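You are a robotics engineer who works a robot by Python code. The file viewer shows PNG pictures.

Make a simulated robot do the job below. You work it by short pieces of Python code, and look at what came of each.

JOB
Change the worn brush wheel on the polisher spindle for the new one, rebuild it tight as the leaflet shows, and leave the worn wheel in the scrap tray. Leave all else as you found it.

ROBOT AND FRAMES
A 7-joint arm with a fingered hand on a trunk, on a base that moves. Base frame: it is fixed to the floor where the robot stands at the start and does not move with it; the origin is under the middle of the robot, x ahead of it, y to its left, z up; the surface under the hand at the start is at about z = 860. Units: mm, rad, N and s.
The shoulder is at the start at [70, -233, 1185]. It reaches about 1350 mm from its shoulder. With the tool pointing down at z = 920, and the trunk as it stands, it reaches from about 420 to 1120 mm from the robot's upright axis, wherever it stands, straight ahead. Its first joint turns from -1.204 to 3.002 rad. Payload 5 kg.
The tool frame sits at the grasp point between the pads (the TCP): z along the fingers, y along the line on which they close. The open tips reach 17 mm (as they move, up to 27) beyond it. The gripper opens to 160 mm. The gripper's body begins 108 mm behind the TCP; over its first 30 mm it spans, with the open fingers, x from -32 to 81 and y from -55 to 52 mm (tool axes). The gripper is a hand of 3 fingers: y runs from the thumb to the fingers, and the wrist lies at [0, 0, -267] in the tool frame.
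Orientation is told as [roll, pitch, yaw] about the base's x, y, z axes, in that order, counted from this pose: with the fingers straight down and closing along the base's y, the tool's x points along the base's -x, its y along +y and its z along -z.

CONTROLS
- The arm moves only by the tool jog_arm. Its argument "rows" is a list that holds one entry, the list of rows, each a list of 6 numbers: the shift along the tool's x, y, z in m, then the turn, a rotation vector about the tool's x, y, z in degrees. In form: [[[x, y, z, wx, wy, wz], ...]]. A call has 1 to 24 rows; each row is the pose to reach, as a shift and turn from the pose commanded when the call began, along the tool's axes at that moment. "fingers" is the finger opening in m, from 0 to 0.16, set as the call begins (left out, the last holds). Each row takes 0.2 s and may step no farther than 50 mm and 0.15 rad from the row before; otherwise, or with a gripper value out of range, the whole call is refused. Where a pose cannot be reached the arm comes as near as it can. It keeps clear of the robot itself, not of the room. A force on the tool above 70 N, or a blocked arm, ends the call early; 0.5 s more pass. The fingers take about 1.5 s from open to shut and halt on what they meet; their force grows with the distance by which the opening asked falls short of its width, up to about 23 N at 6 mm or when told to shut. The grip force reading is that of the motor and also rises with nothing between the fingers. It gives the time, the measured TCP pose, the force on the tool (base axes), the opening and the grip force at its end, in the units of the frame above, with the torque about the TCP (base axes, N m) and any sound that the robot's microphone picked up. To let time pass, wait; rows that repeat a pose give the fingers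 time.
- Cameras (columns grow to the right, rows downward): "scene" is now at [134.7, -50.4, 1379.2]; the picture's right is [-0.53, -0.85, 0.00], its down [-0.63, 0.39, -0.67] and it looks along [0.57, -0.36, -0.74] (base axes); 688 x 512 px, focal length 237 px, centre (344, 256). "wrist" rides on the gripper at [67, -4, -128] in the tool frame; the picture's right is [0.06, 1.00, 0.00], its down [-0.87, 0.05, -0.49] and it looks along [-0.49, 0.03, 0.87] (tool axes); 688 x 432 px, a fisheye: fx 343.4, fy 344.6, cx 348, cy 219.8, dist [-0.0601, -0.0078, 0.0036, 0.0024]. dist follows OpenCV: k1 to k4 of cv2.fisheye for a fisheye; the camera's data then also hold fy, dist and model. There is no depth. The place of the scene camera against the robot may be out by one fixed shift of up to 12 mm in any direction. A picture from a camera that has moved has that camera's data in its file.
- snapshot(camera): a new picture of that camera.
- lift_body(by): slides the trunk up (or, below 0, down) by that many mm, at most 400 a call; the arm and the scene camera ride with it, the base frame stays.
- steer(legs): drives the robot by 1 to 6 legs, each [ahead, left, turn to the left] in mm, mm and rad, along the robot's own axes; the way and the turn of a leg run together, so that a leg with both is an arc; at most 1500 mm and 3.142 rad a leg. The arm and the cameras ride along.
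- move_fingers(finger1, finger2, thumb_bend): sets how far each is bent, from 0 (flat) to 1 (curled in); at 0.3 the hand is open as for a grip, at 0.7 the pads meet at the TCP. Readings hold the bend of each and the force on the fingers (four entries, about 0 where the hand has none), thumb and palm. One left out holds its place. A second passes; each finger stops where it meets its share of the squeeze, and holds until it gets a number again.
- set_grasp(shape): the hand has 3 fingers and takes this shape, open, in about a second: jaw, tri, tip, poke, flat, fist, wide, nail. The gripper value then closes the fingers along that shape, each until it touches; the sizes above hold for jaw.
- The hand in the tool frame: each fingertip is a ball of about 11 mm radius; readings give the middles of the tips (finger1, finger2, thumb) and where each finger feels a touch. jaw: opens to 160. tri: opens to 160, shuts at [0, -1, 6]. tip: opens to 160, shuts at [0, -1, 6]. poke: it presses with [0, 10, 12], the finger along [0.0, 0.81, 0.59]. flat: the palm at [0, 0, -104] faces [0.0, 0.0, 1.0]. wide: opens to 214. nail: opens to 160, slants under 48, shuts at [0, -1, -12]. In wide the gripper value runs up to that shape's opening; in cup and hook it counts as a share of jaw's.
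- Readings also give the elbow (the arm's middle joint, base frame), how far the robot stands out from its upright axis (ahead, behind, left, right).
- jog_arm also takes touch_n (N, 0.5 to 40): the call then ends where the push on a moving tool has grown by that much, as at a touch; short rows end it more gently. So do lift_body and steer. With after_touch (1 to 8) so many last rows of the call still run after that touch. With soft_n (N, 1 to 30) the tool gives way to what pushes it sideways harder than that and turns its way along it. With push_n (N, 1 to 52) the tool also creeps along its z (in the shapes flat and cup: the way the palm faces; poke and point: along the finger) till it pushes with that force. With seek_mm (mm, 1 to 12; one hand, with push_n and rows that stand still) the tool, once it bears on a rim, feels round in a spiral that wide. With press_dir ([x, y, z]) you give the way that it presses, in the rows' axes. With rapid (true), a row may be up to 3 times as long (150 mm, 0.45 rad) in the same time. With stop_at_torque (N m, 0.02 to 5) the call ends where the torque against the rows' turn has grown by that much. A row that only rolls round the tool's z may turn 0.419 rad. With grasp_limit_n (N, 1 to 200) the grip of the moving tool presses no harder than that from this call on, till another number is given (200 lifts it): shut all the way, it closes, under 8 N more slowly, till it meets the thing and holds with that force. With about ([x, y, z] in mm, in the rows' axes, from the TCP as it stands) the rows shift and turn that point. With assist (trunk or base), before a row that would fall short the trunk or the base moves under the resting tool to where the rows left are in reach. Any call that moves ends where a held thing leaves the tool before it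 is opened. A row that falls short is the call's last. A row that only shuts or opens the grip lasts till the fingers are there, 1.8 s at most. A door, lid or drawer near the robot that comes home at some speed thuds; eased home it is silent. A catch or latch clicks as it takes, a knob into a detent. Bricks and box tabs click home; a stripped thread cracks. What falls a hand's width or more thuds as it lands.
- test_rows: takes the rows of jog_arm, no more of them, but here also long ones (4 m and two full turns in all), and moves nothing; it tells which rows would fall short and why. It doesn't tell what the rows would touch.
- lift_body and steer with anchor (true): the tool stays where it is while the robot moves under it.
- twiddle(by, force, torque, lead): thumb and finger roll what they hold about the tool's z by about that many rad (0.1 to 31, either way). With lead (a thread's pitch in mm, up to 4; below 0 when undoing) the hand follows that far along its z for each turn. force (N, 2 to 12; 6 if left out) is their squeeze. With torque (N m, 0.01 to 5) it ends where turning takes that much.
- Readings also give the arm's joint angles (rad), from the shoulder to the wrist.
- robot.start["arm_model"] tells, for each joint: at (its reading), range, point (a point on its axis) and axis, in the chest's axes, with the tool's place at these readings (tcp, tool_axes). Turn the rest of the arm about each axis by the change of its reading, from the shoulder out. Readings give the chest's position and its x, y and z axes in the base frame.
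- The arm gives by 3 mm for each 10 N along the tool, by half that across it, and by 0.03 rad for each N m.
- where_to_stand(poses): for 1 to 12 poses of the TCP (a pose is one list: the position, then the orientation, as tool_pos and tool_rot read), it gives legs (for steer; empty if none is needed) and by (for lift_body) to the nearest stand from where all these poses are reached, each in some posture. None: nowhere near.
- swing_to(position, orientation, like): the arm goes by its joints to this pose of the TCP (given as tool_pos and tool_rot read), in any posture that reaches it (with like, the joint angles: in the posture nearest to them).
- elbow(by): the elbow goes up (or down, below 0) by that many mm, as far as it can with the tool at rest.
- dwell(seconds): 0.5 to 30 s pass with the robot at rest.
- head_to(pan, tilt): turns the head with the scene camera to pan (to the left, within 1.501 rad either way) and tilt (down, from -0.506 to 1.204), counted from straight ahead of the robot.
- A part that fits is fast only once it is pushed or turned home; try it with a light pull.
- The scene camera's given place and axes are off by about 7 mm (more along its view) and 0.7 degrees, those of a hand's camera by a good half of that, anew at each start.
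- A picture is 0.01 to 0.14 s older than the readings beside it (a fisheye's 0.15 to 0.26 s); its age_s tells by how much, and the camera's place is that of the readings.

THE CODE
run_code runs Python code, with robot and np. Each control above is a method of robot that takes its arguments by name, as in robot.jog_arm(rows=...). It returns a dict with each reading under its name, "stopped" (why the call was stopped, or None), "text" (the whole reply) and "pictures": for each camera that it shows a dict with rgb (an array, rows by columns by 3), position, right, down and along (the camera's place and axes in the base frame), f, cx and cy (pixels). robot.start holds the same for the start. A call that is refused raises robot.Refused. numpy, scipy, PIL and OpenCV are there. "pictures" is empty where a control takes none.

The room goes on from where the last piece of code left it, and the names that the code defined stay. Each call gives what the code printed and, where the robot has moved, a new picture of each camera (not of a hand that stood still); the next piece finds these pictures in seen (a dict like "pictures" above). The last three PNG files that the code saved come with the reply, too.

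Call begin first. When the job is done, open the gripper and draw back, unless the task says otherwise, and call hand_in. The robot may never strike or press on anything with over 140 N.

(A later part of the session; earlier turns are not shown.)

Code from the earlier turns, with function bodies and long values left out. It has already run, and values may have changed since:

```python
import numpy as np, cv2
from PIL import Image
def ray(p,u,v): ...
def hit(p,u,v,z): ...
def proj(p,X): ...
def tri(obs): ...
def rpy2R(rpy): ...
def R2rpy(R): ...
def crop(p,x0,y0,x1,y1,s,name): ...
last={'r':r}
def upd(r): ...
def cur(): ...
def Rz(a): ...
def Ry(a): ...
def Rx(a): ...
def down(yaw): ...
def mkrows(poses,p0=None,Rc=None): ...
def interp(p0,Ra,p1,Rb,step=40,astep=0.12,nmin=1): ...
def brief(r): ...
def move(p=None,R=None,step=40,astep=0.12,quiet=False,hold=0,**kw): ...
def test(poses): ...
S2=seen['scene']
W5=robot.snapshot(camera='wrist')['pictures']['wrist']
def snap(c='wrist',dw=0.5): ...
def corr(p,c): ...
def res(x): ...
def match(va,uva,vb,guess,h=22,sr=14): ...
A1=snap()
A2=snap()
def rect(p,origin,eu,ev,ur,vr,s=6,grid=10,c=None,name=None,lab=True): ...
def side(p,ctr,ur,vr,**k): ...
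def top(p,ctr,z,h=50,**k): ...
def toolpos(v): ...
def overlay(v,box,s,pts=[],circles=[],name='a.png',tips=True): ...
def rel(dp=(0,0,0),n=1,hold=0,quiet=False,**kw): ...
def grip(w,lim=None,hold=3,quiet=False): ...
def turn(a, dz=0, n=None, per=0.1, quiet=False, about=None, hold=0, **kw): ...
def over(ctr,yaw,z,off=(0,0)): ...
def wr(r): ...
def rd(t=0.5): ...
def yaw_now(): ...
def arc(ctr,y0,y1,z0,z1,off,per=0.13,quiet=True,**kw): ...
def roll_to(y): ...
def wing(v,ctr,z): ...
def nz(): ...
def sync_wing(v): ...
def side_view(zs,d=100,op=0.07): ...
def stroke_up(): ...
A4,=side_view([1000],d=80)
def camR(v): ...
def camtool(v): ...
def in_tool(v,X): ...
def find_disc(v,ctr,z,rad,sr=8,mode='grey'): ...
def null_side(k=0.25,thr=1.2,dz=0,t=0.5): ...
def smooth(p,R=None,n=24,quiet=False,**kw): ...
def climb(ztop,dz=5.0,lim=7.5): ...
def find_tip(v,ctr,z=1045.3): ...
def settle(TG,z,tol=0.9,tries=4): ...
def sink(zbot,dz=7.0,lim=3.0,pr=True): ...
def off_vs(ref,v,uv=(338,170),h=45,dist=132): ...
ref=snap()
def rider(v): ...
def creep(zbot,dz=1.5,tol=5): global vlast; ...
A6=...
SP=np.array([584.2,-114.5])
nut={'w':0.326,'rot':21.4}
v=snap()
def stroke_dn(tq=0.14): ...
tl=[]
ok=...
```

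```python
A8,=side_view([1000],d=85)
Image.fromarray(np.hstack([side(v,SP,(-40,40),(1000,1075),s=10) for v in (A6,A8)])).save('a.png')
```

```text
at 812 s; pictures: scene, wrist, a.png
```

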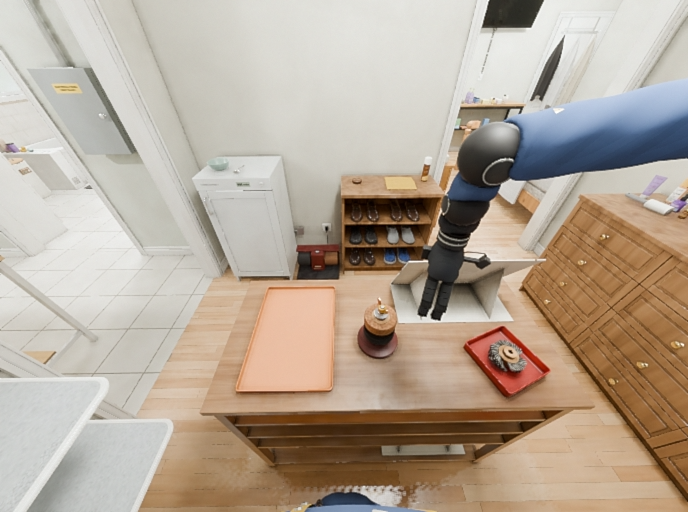

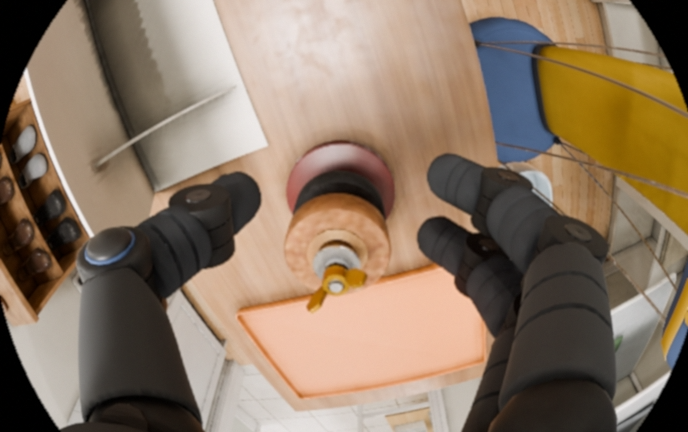

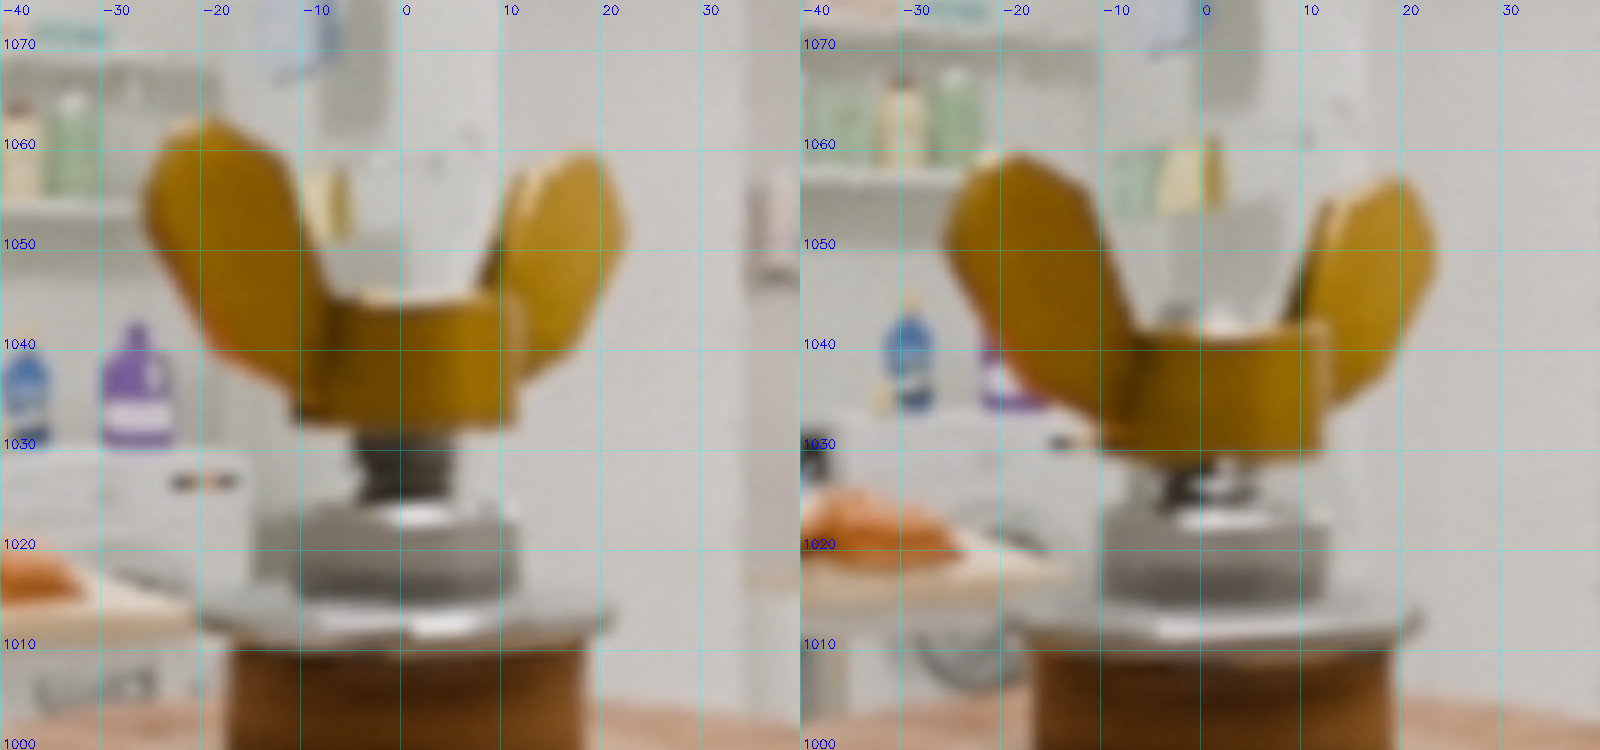

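```python
nut['rot']=14.3; nut['w']=0.37
move(np.r_[SP,1110],down(1.2),quiet=True)
tl=[]
for i in range(6):
    ok=stroke_dn(0.13)
    T7=snap(); tl.append(top(T7,SP,1045,36,s=5))
    if not sync_wing(T7) or not ok: break
print(nut,nz())
Image.fromarray(np.hstack(tl)).save('a.png')
```

```text
yaw 1.317 z 1053.6 Ftool [ 1.6  3.2 -0.1] Taxis 0.03 ff [0.0, 2.1, 0.0, 0.1, 0.0, 0.0] tips [[14.5, 23.8, 5.9], [-14.9, 23.3, 5.4], [0.3, -24.8, 4.8]] stop None
  yaw -0.351 z 1052.7 Ftool [-0.5  0.7  1.3] Taxis 0.04 ff [0.0, 0.6, 0.0, 0.1, 1.1, 0.1] tips [[14.5, 23.8, 5.9], [-14.7, 22.2, 6.2], [0.3, -24.8, 4.8]] stop None
wing 0.414 delta 0.045 2107
  yaw 1.368 z 1050.1 Ftool [-0.1  0.3 -0.7] Taxis 0.02 ff [0.0, 0.3, 0.0, 0.0, 1.6, 0.1] tips [[14.5, 23.8, 5.9], [-15.0, 23.1, 5.6], [0.0, -24.0, 3.6]] stop None
  yaw -0.306 z 1050.2 Ftool [-0.4 -1.1 -0.5] Taxis 0.02 ff [0.0, 0.5, 0.0, 0.0, 1.5, 0.0] tips [[14.5, 23.8, 5.9], [-15.3, 21.1, 6.7], [-0.2, -24.0, 4.6]] stop None
wing 0.424 delta 0.01 2113
  yaw 1.366 z 1049.2 Ftool [ 1.7  0.5 -0.3] Taxis 0.04 ff [0.1, 1.9, 0.1, 0.1, 0.1, 0.0] tips [[14.5, 23.8, 5.9], [-14.8, 22.7, 6.6], [0.4, -24.3, 3.5]] stop None
  yaw -0.295 z 1051.0 Ftool [1.2 1.6 0.8] Taxis 0.00 ff [0.1, 2.0, 0.0, 0.1, 0.1, 0.0] tips [[14.5, 23.8, 5.9], [-14.8, 22.7, 6.6], [-0.4, -25.0, 5.4]] stop None
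wing 0.493 delta 0.068 2199
  yaw 1.439 z 1047.0 Ftool [1.8 1.  0.1] Taxis 0.04 ff [0.1, 1.9, 0.0, 0.1, 0.0, 0.0] tips [[14.5, 23.8, 5.9], [-14.7, 21.4, 6.1], [-0.4, -25.0, 5.4]] stop None
  yaw -0.227 z 1048.8 Ftool [-0.2  0.6  0.2] Taxis 0.02 ff [0.0, 0.8, 0.0, 0.0, 0.8, 0.0] tips [[14.5, 23.8, 5.9], [-15.6, 22.2, 7.3], [-0.4, -25.0, 5.4]] stop None
wing 0.54 delta 0.047 2150
  yaw 1.480 z 1047.8 Ftool [ 1.5  1.5 -0.3] Taxis 0.05 ff [0.0, 2.1, 0.0, 0.1, 0.1, 0.1] tips [[14.5, 23.8, 5.9], [-14.5, 22.8, 6.0], [-0.4, -25.0, 5.4]] stop None
  yaw -0.175 z 1047.5 Ftool [-1.4 -1.4  0.1] Taxis 0.18 ff [0.0, 3.1, 0.0, 0.0, 5.6, 0.0] tips [[15.0, 21.1, 6.3], [-14.5, 22.8, 6.0], [-0.3, -24.9, 5.2]] stop None
wing 0.704 delta 0.159 2475
  yaw 2.888 z 1045.9 Ftool [-1.1 -1.4 -0.5] Taxis 0.06 ff [0.0, 0.3, 0.1, 0.1, 2.0, 0.1] tips [[14.9, 22.0, 6.5], [-15.3, 21.7, 6.5], [0.5, -25.0, 5.0]] stop stopped in row 6: the torque grew by the amount asked; the commanded pose is now the measured one
STOP stopped in row 6: the torque grew by the amount asked; the commanded pose is now the measured one
wing 0.421 delta -0.045 4246
{'w': np.float64(-15.28687495573917), 'rot': np.float64(-1.356874955739173)} 1023.4601166090913
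at 892 s; pictures: scene, wrist
```

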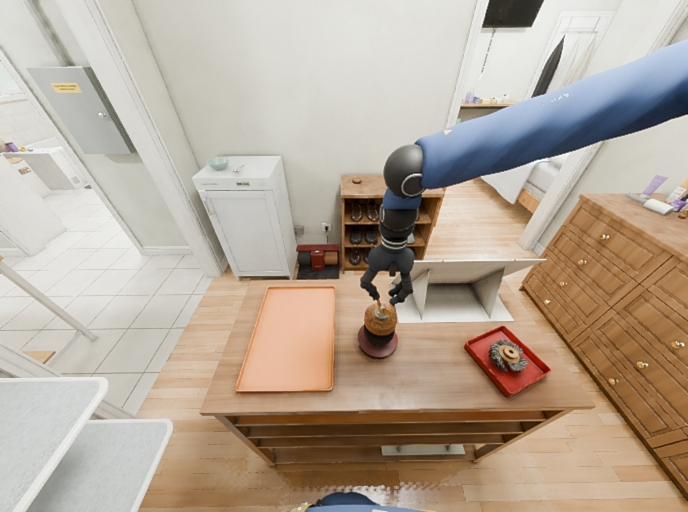

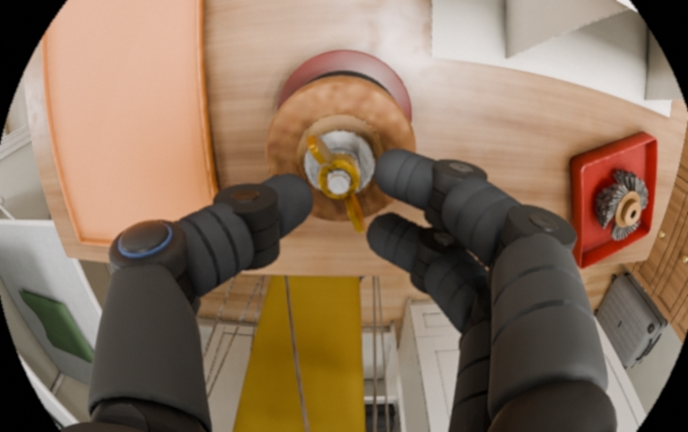

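```python
K0=snap(); c,q=find_disc(K0,SP,1045,5.6); print(c,q,wing(K0,SP,1047))
w=0.42+np.pi
y0=w-0.45
move(*over(SP,y0,1082,(-7.5,0)),quiet=True); grip(24,200,quiet=True)
r=move(*over(SP,y0,1049,(-7.5,0)),step=10,touch_n=4)
K1=snap(); c,q=find_disc(K1,SP,1045,5.6); t=in_tool(K1,np.r_[c,1045]); print(c,t)
if np.hypot(t[0]+7.5,t[1]+0.7)>1.3:
    rel(K1['tR']@np.array([t[0]+7.5,t[1]+0.7,0])*0.85,quiet=True)
    K1=snap(); c,q=find_disc(K1,SP,1045,5.6); t=in_tool(K1,np.r_[c,1045]); print(c,t)
AB=(-7.5,0,0)
def tq(r):
    F=np.array(r.get('mean force',r['force'])); ax=np.r_[SP,r['tool_pos'][2]]-np.array(r['tool_pos'])
    return r['moment'][2]-np.cross(ax/1000,F)[2]
turn(-0.15,about=AB,quiet=True); rd()
for i in range(8):
    turn(-0.04,about=AB,quiet=True); r=rd()
    if tq(r)>0.24: break
K2=snap()
Image.fromarray(np.hstack([top(v,SP,1045,50,s=7) for v in (K1,K2)])).save('a.png')
```

```text
[ 585.2   -115.333] 158.59292602539062 (np.float64(0.4208576212705113), 4143)
t 895.4 pos [591.8, -114.1, 1049.5] rot [0.002, 0.004, 3.117] F [0.3, 0.4, -0.2] M [-0.01, -0.01, 0.0] w 23.5 gf 0.0 stop None
[ 584.867 -114.667] [-8.188  0.785  3.716]
[ 585.2   -115.667] [-7.997 -0.991  3.959]
  yaw 2.973 z 1048.2 Ftool [-0.   0.2 -0.1] Taxis 0.01 ff [0.1, 0.0, 0.1, 0.0, 0.2, 0.0] tips [[14.9, 22.0, 6.5], [-15.3, 21.7, 6.5], [0.8, -24.4, 5.3]] stop None
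  yaw 2.930 z 1049.5 Ftool [-0.4 -0.7  0.1] Taxis 0.03 ff [0.1, 0.1, 0.0, 0.0, 0.4, 0.0] tips [[14.9, 22.0, 6.5], [-15.3, 21.7, 6.5], [0.8, -24.4, 5.3]] stop None
  yaw 2.897 z 1050.0 Ftool [-0.3 -1.   0.4] Taxis 0.04 ff [0.0, 0.4, 0.0, 0.1, 1.2, 0.0] tips [[14.9, 22.0, 6.5], [-14.7, 23.0, 5.9], [0.8, -24.4, 5.3]] stop None
  yaw 2.850 z 1050.1 Ftool [-1.1 -1.7 -0.7] Taxis 0.10 ff [0.1, 1.4, 0.1, 0.0, 2.9, 0.1] tips [[14.9, 22.0, 6.5], [-14.9, 23.5, 7.3], [0.8, -24.4, 5.3]] stop None
  yaw 2.817 z 1049.8 Ftool [-1.4 -0.7 -0.5] Taxis 0.22 ff [0.1, 4.1, 0.1, 0.1, 5.6, 0.0] tips [[14.9, 22.0, 6.5], [-14.9, 23.5, 7.3], [0.0, -25.1, 5.3]] stop None
  yaw 2.782 z 1049.5 Ftool [ 1.  -0.8 -1.9] Taxis 0.36 ff [0.0, 7.3, 0.0, 0.0, 7.0, 0.0] tips [[14.9, 22.0, 6.5], [-14.9, 23.5, 7.3], [0.0, -25.1, 5.3]] stop None
at 904 s; pictures: scene, wrist, a.png
```

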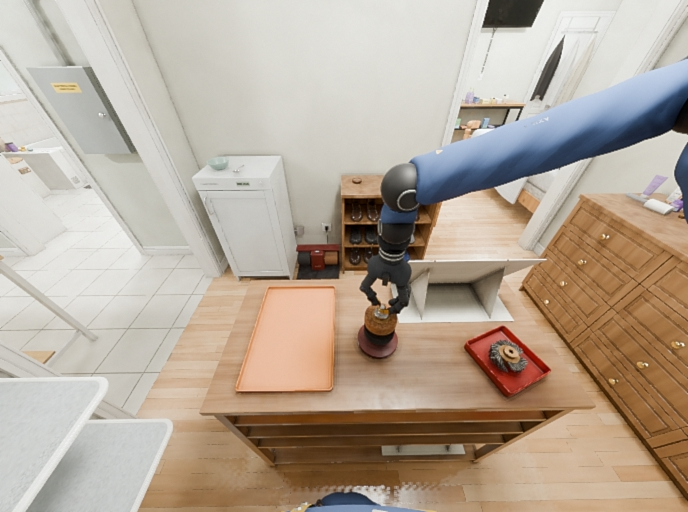

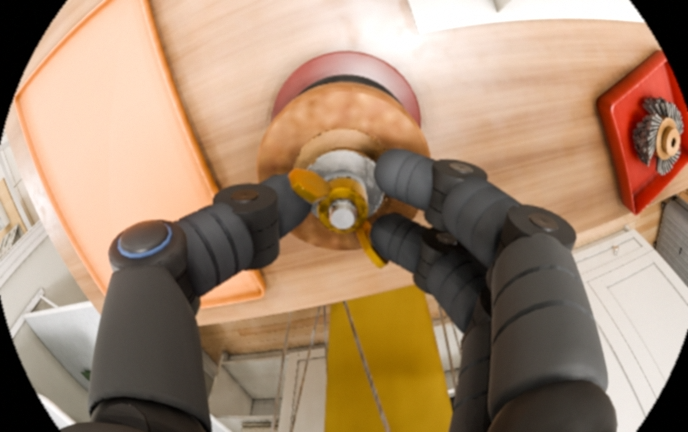

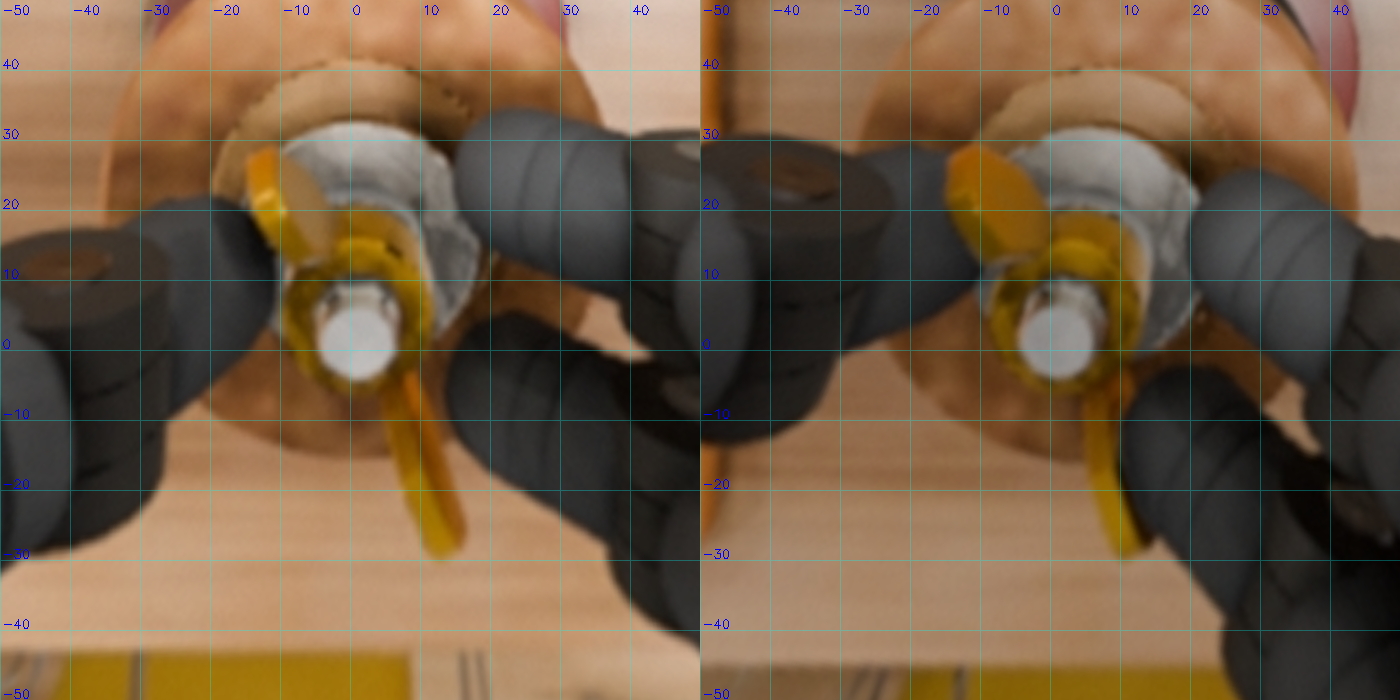

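```python
rel((0,0,-2),quiet=True); rd()
rel((0,0,-2),quiet=True); rd()
for i in range(10):
    Fz=last['r']['mean force'][2]
    turn(-0.025,dz=(-1.0 if Fz<13 and cur()[0][2]>1043 else 0),about=AB,quiet=True); r=rd()
    snd=[l for l in r['text'].split('\n') if 'sound' in l.lower()]
    if snd: print(snd)
    if tq(r)>0.52: break
K3=snap()
Image.fromarray(np.hstack([top(v,SP,999,60,s=7) for v in (K1,K3)])).save('a.png')
print(wing(K1,SP,1047),wing(K2,SP,1047),wing(K3,SP,1047))
```

```text
yaw 2.782 z 1049.0 Ftool [ 0.  -0.2 -5.8] Taxis 0.36 ff [0.0, 7.6, 0.0, 0.2, 7.8, 0.0] tips [[14.9, 22.0, 6.5], [-14.7, 23.5, 6.4], [-0.9, -24.4, 5.2]] stop None
  yaw 2.782 z 1047.4 Ftool [ 0.1  0.2 -7.8] Taxis 0.35 ff [0.1, 8.2, 0.1, 0.0, 8.1, 0.0] tips [[14.9, 22.0, 6.5], [-14.7, 23.5, 6.4], [-0.9, -24.4, 5.2]] stop None
  yaw 2.757 z 1044.5 Ftool [ 2.3  0.1 -7.4] Taxis 0.32 ff [0.1, 9.1, 0.0, 0.0, 7.2, 0.0] tips [[14.9, 22.0, 6.5], [-15.3, 22.2, 5.7], [0.6, -24.3, 5.6]] stop None
  yaw 2.732 z 1044.4 Ftool [ 1.6  0.3 -7.1] Taxis 0.34 ff [0.0, 8.1, 0.0, 0.0, 6.8, 0.1] tips [[14.9, 22.0, 6.5], [-14.8, 22.3, 6.5], [0.6, -24.3, 5.6]] stop None
  yaw 2.706 z 1044.0 Ftool [ 0.7  0.3 -6.8] Taxis 0.31 ff [0.0, 7.6, 0.0, 0.0, 7.0, 0.0] tips [[14.9, 22.0, 6.5], [-15.0, 22.9, 6.3], [-0.1, -24.6, 6.1]] stop None
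  yaw 2.683 z 1043.8 Ftool [ 0.6  0.1 -6.4] Taxis 0.36 ff [0.0, 7.9, 0.0, 0.0, 7.3, 0.1] tips [[14.9, 22.0, 6.5], [-15.0, 22.9, 6.3], [-0.3, -24.7, 4.8]] stop None
  yaw 2.661 z 1042.9 Ftool [ 1.1  0.2 -8.7] Taxis 0.43 ff [0.0, 10.0, 0.1, 0.0, 9.1, 0.0] tips [[14.9, 22.0, 6.5], [-15.0, 22.6, 7.1], [-0.3, -24.7, 4.8]] stop None
  yaw 2.639 z 1043.0 Ftool [ 1.4  0.9 -7.7] Taxis 0.62 ff [0.0, 13.4, 0.0, 0.1, 13.1, 0.0] tips [[14.9, 22.0, 6.5], [-15.0, 23.1, 6.1], [0.2, -25.2, 5.5]] stop None
(np.float64(0.41178815670797375), 5612) (np.float64(0.3656540952149774), 7506) (np.float64(0.26704107690038636), 7343)
at 914 s; pictures: scene, wrist, a.png
```

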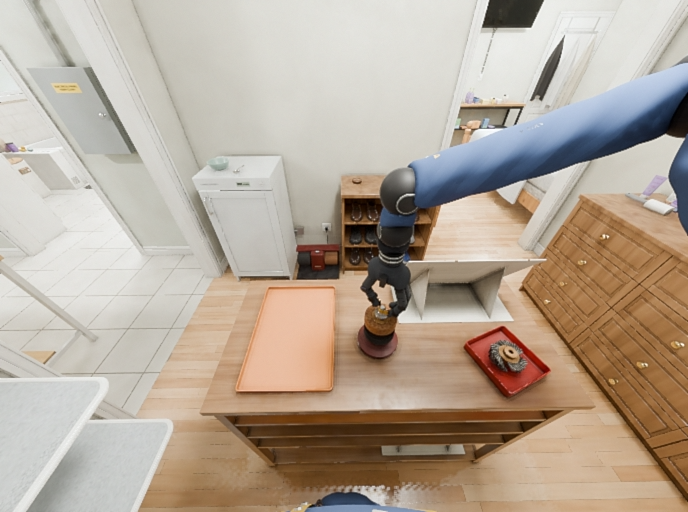

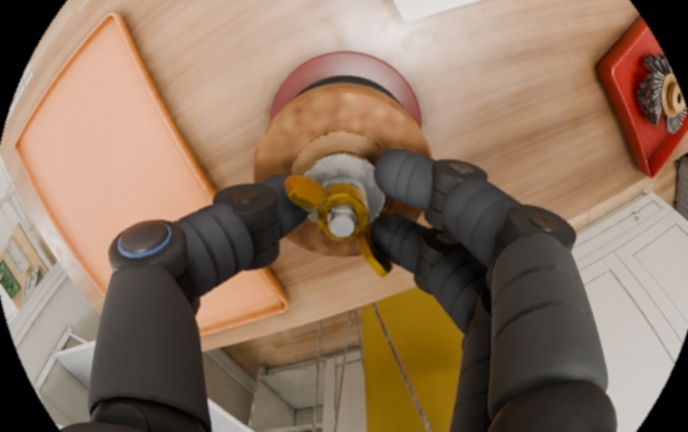

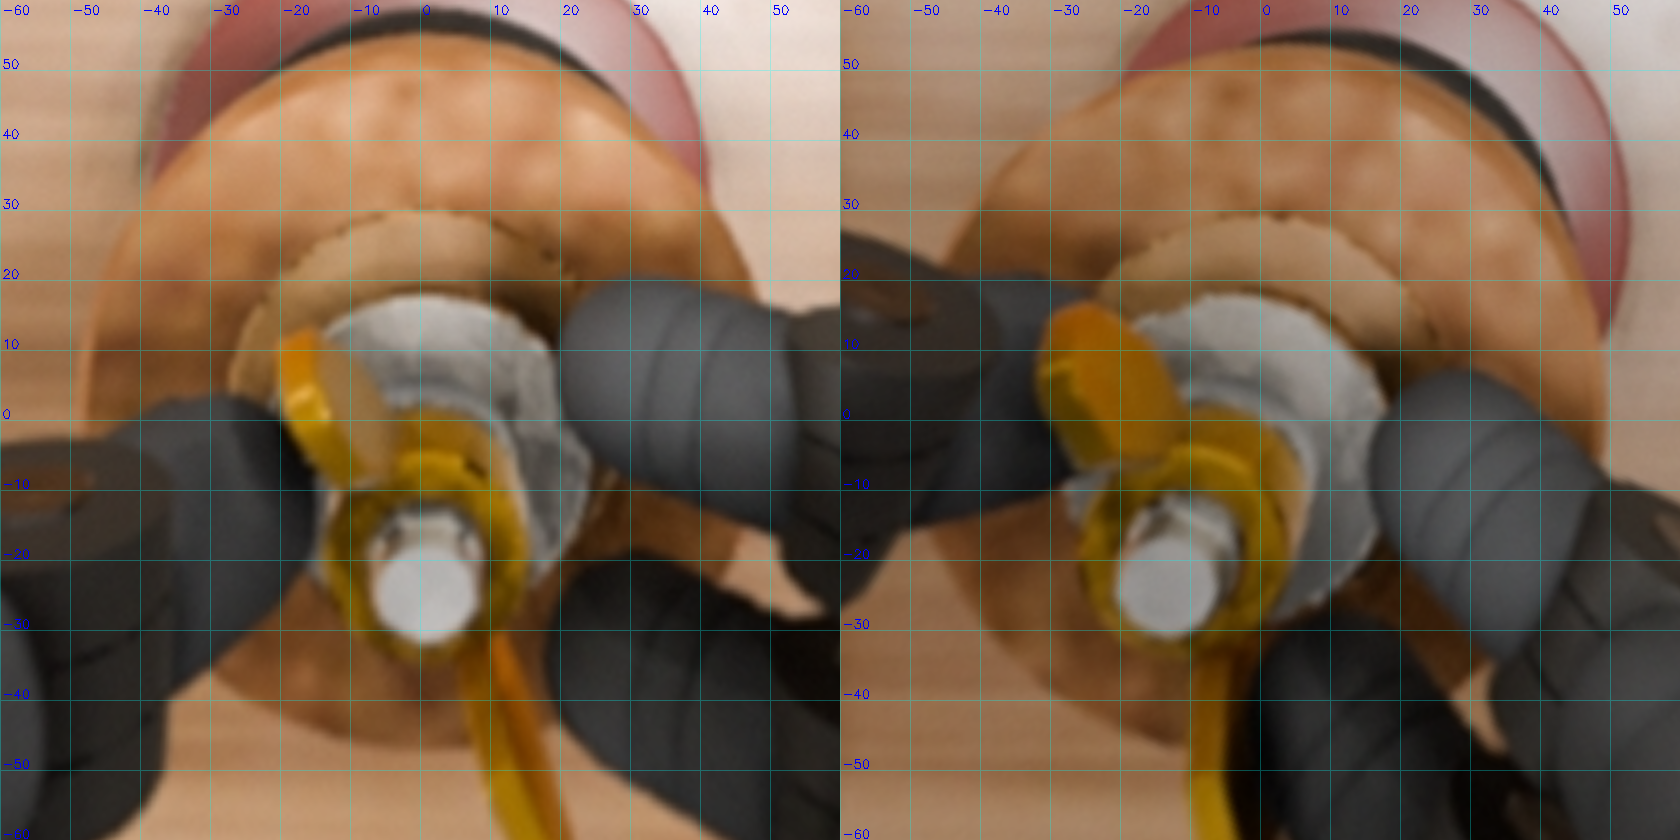

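```python
turn(0.05,dz=2.5,about=AB,quiet=True); rd()
turn(0.2,about=AB,quiet=True); rd()
grip(70,quiet=True)
rel((0,0,60),n=4,quiet=True)
K4=snap(); print(wing(K4,SP,1047),find_disc(K4,SP,1045,5.6))
A9,A10=side_view([1000,930],d=95)
Image.fromarray(np.hstack([side(v,SP,(-40,40),(1000,1075),s=10) for v in (A1,A9)])).save('a.png')
Image.fromarray(np.hstack([side(A10,SP,(-75,75),(850,1065),s=5,grid=0),cv2.resize(W5['rgb'][100:255,290:400][::-1,::-1],(763,1075),interpolation=cv2.INTER_CUBIC)])).save('b.png')
```

```text
yaw 2.679 z 1042.3 Ftool [ 2.4  1.1 -2.8] Taxis 0.34 ff [0.0, 9.3, 0.0, 0.0, 6.4, 0.0] tips [[14.9, 22.0, 6.5], [-14.8, 22.8, 7.2], [0.1, -23.8, 4.7]] stop None
  yaw 2.867 z 1042.5 Ftool [-0.7  2.5  0.2] Taxis 0.00 ff [0.0, 2.3, 0.1, 0.0, 0.0, 0.0] tips [[14.9, 22.0, 6.5], [-15.1, 19.1, 5.0], [0.4, -22.7, 4.3]] stop None
(np.float64(0.3019837755305952), 3891) (array([ 584.7, -115. ]), 148.8727264404297)
at 933 s; pictures: scene, wrist, a.png, b.png
```

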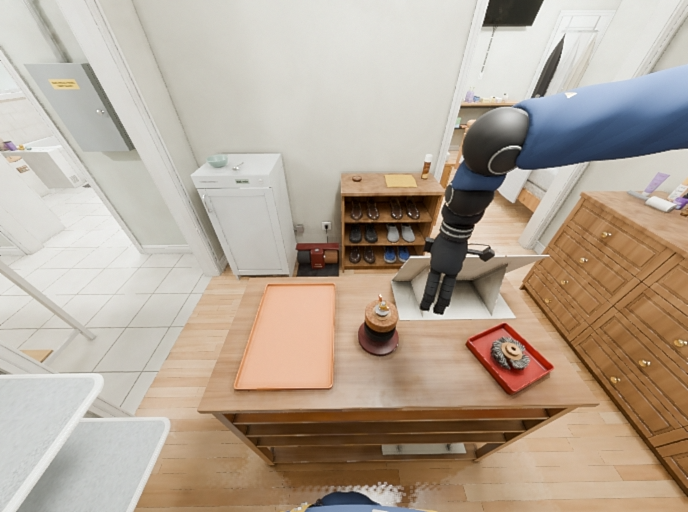

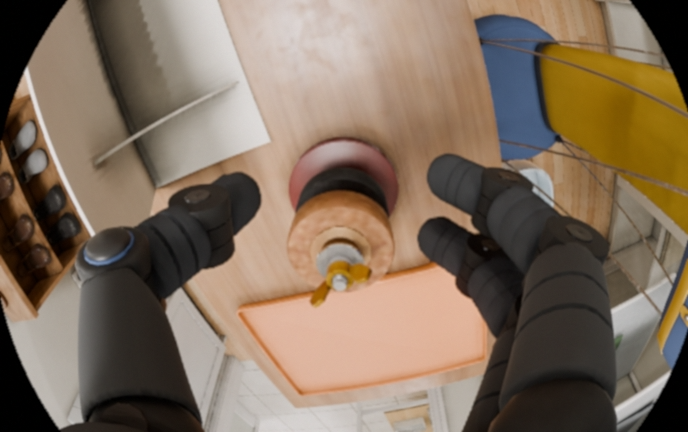

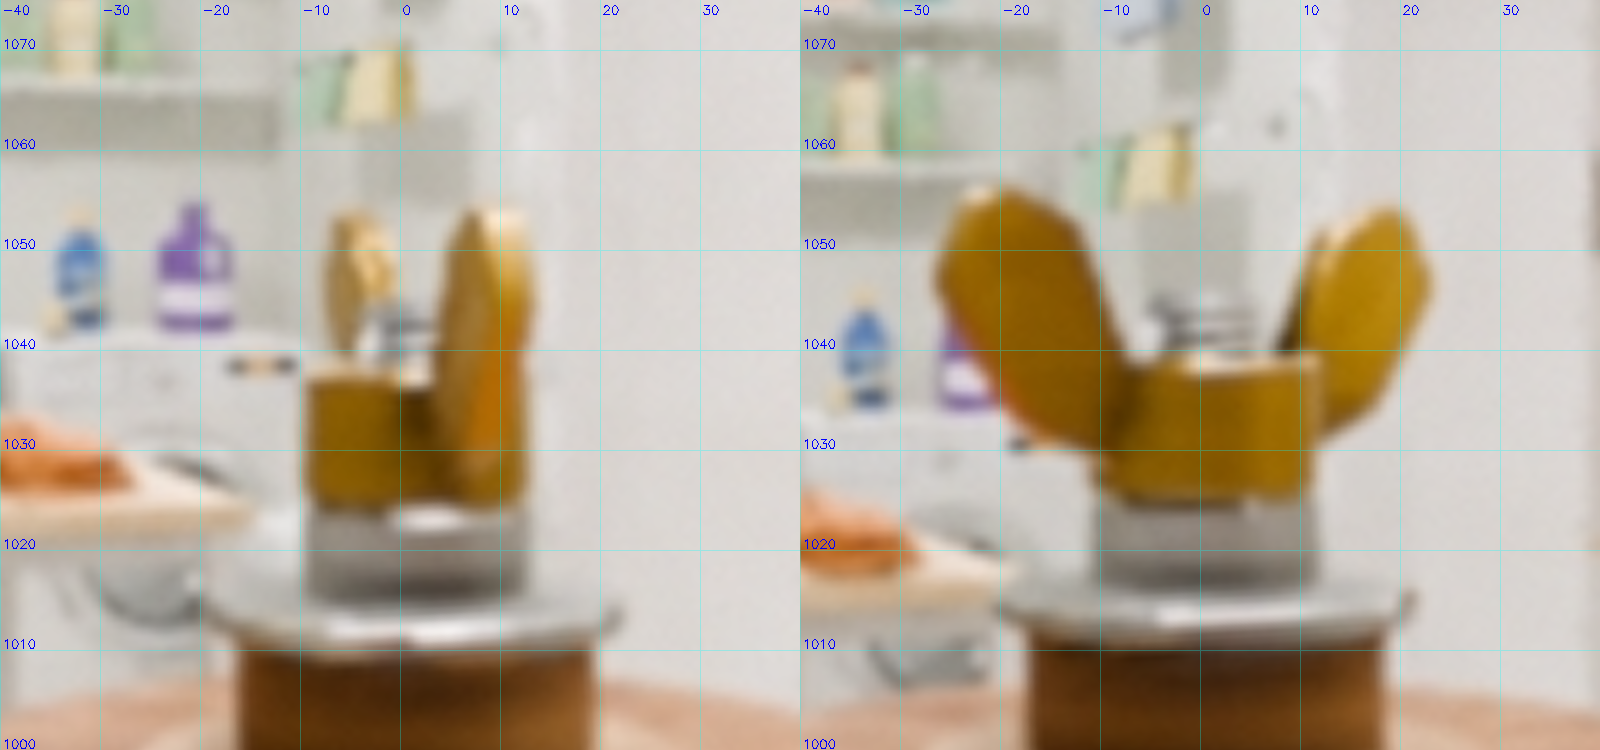

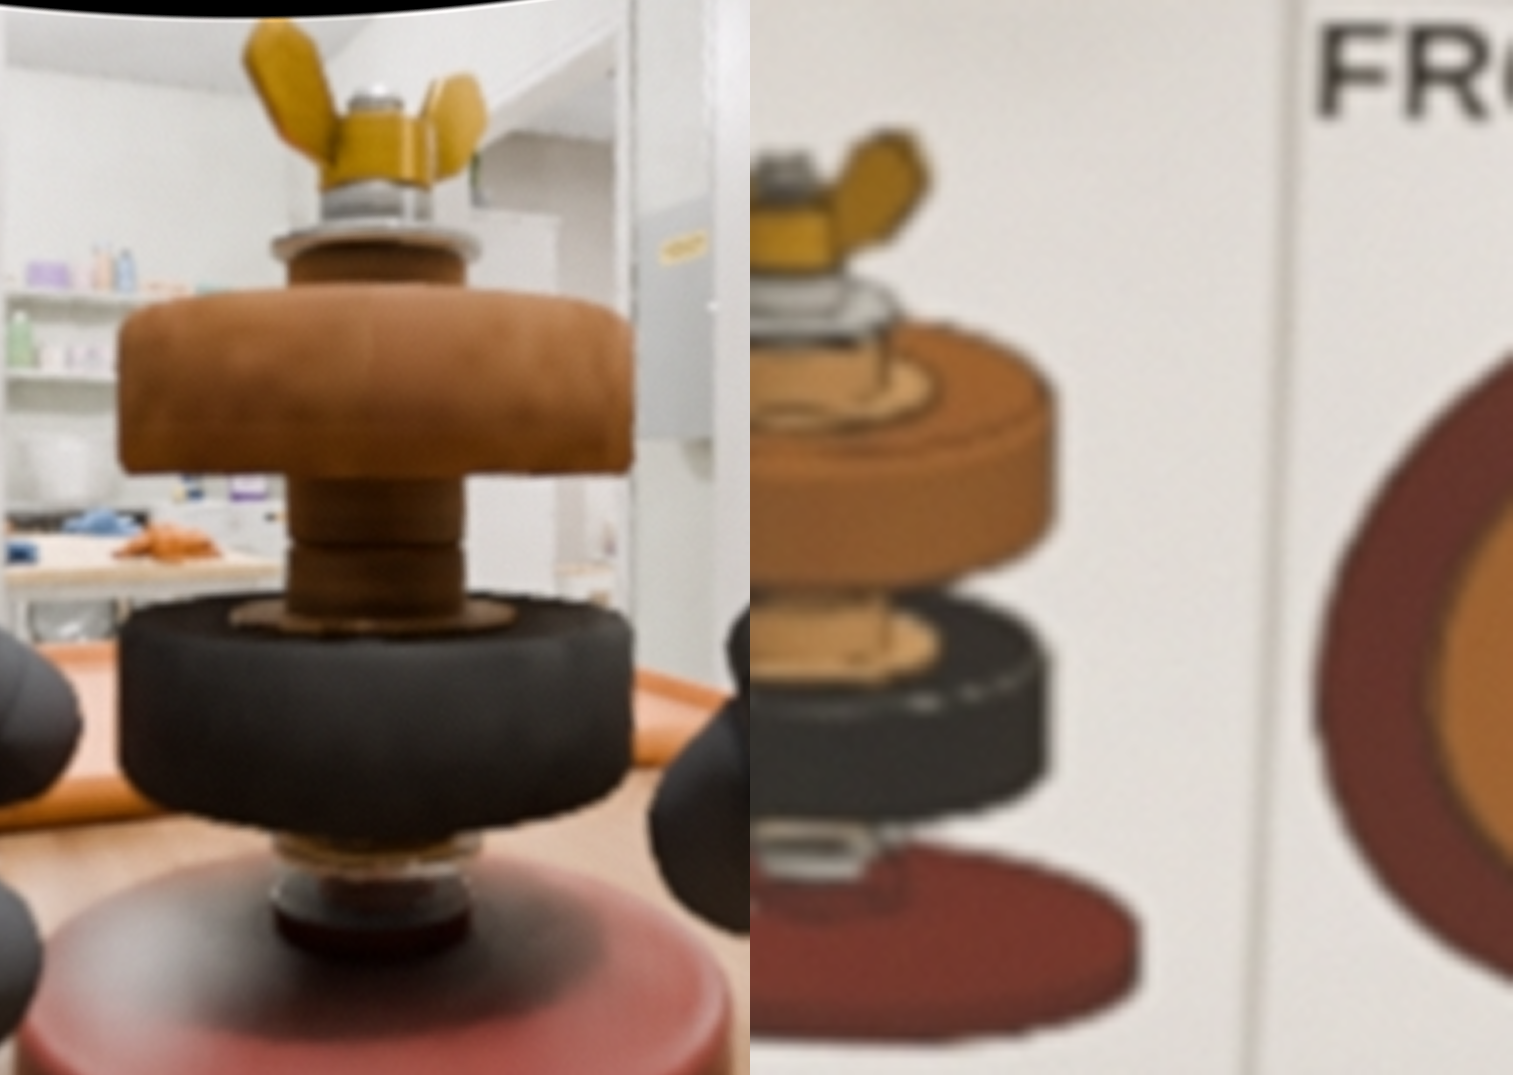

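```python
A11,=side_view([1010],d=100)
Image.fromarray(np.hstack([side(A1,[586.4,-111.8],(-40,40),(1000,1070),s=10),side(A11,SP,(-40,40),(1000,1070),s=10)])).save('a.png')
move([530,-200,1200],down(1.0),quiet=True)
move([600,150,1250],down(0),quiet=True)
r=move([648,247,1250],down(0),fingers=0.16,hold=8)
F1=snap('scene')
ims=[]
for p in (S2,F1):
    q=dict(p); 
    ims.append(rect(q,[600,-150,862],[0,-1,0],[1,0,0],(-560,600),(-260,420),s=0.9,grid=100,c=np.zeros(6)))
Image.fromarray(np.vstack(ims)).save('b.png')
print(last['r']['text'])
```

```text
t 947.9 pos [649.6, 246.2, 1250.7] rot [0.006, 0.0, 0.001] F [0.9, 0.3, 0.6] M [-0.03, -0.04, 0.03] w 159.8 gf 0.1 stop None
t: 948.4
tool_pos: [649.7, 246.2, 1250.5]
tool_rot: [0.006, 0.0, 0.001]
force: [-0.5, -0.1, -0.5]
mean force: [0.04, -0.07, 0.03]
moment: [-0.01, -0.03, -0.03]
grip_width: 159.8
grip_force: 0.0
shape: jaw
bend: [0.3, 0.3, 0.3]
finger forces: [0.1, 0.0, 0.1, 0.0, 0.0, 0.0]
fingertips: [[15.5, 89.9, 6.6], [-14.6, 89.1, 5.7], [0.2, -91.6, 5.3]]
joint angles: [2.178, -0.045, -1.836, 1.635, -1.227, 0.581, 1.702]
elbow: [537.0, -170.7, 1697.1]
trunk travel left (down, up): [-773.0, 167.0]
robot x, y, heading: [-2.8, 1.7, 0.0]
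stands out: [707.0, 280.0, 350.0, 306.0]
chest position: [7.3, -0.6, 1384.4]
chest axes: [[1.0, 0.0, -0.0045], [0.0, 1.0, 0.0007], [0.0045, -0.0007, 1.0]]
head pan, tilt: [-0.002, 0.7]
at 948 s; pictures: scene, wrist, a.png, b.png
```

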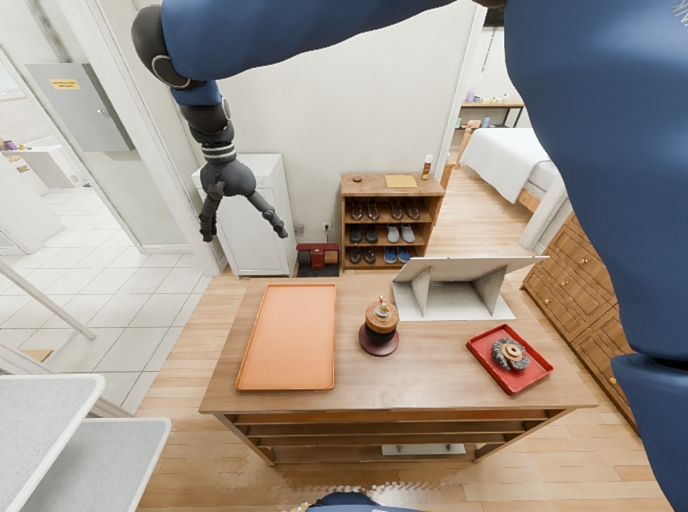

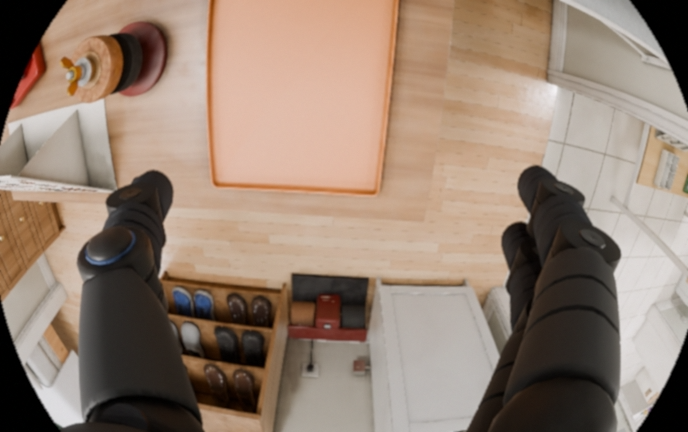

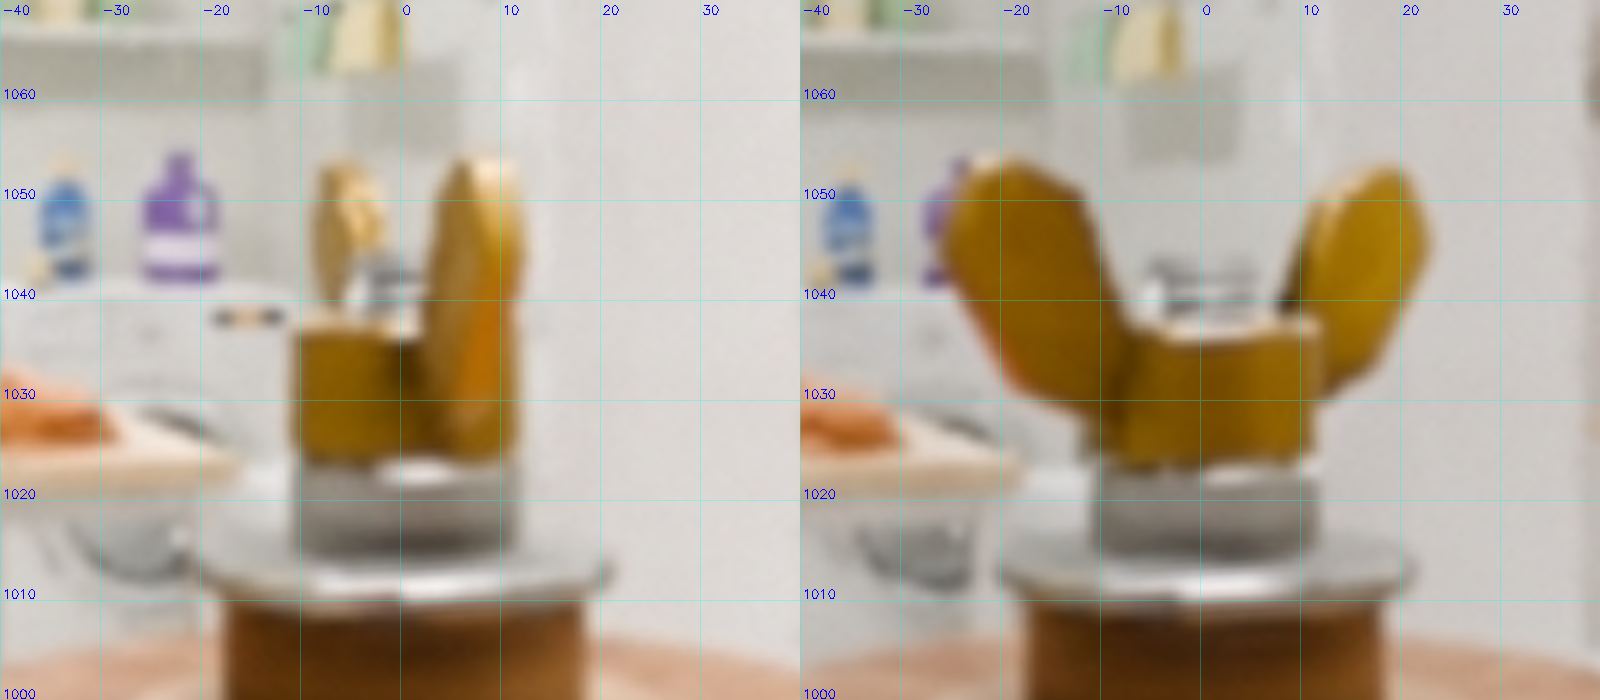

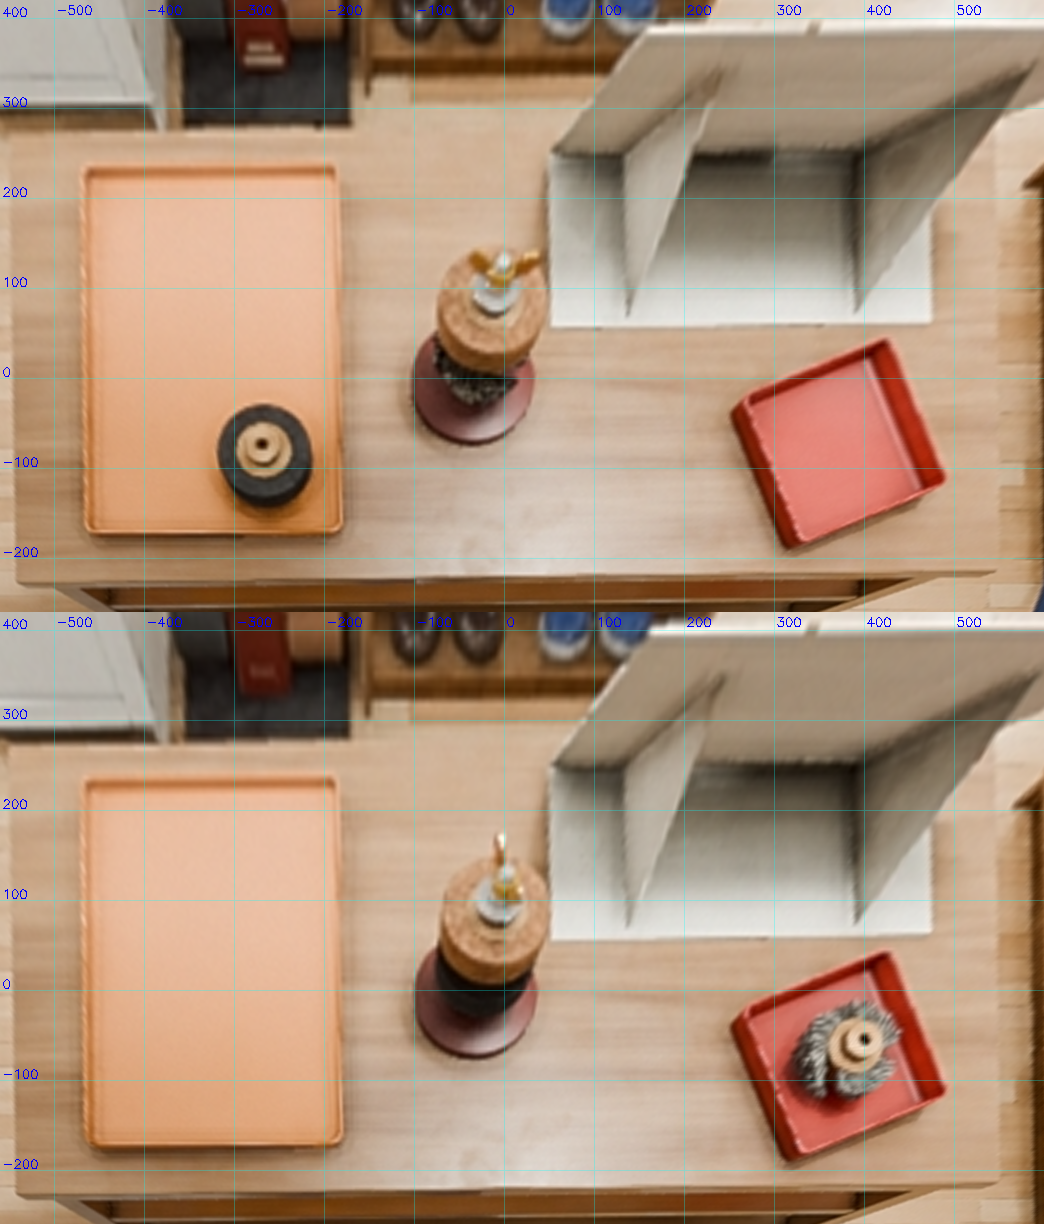

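Request:
hand_in()

```text
Handed in.
```

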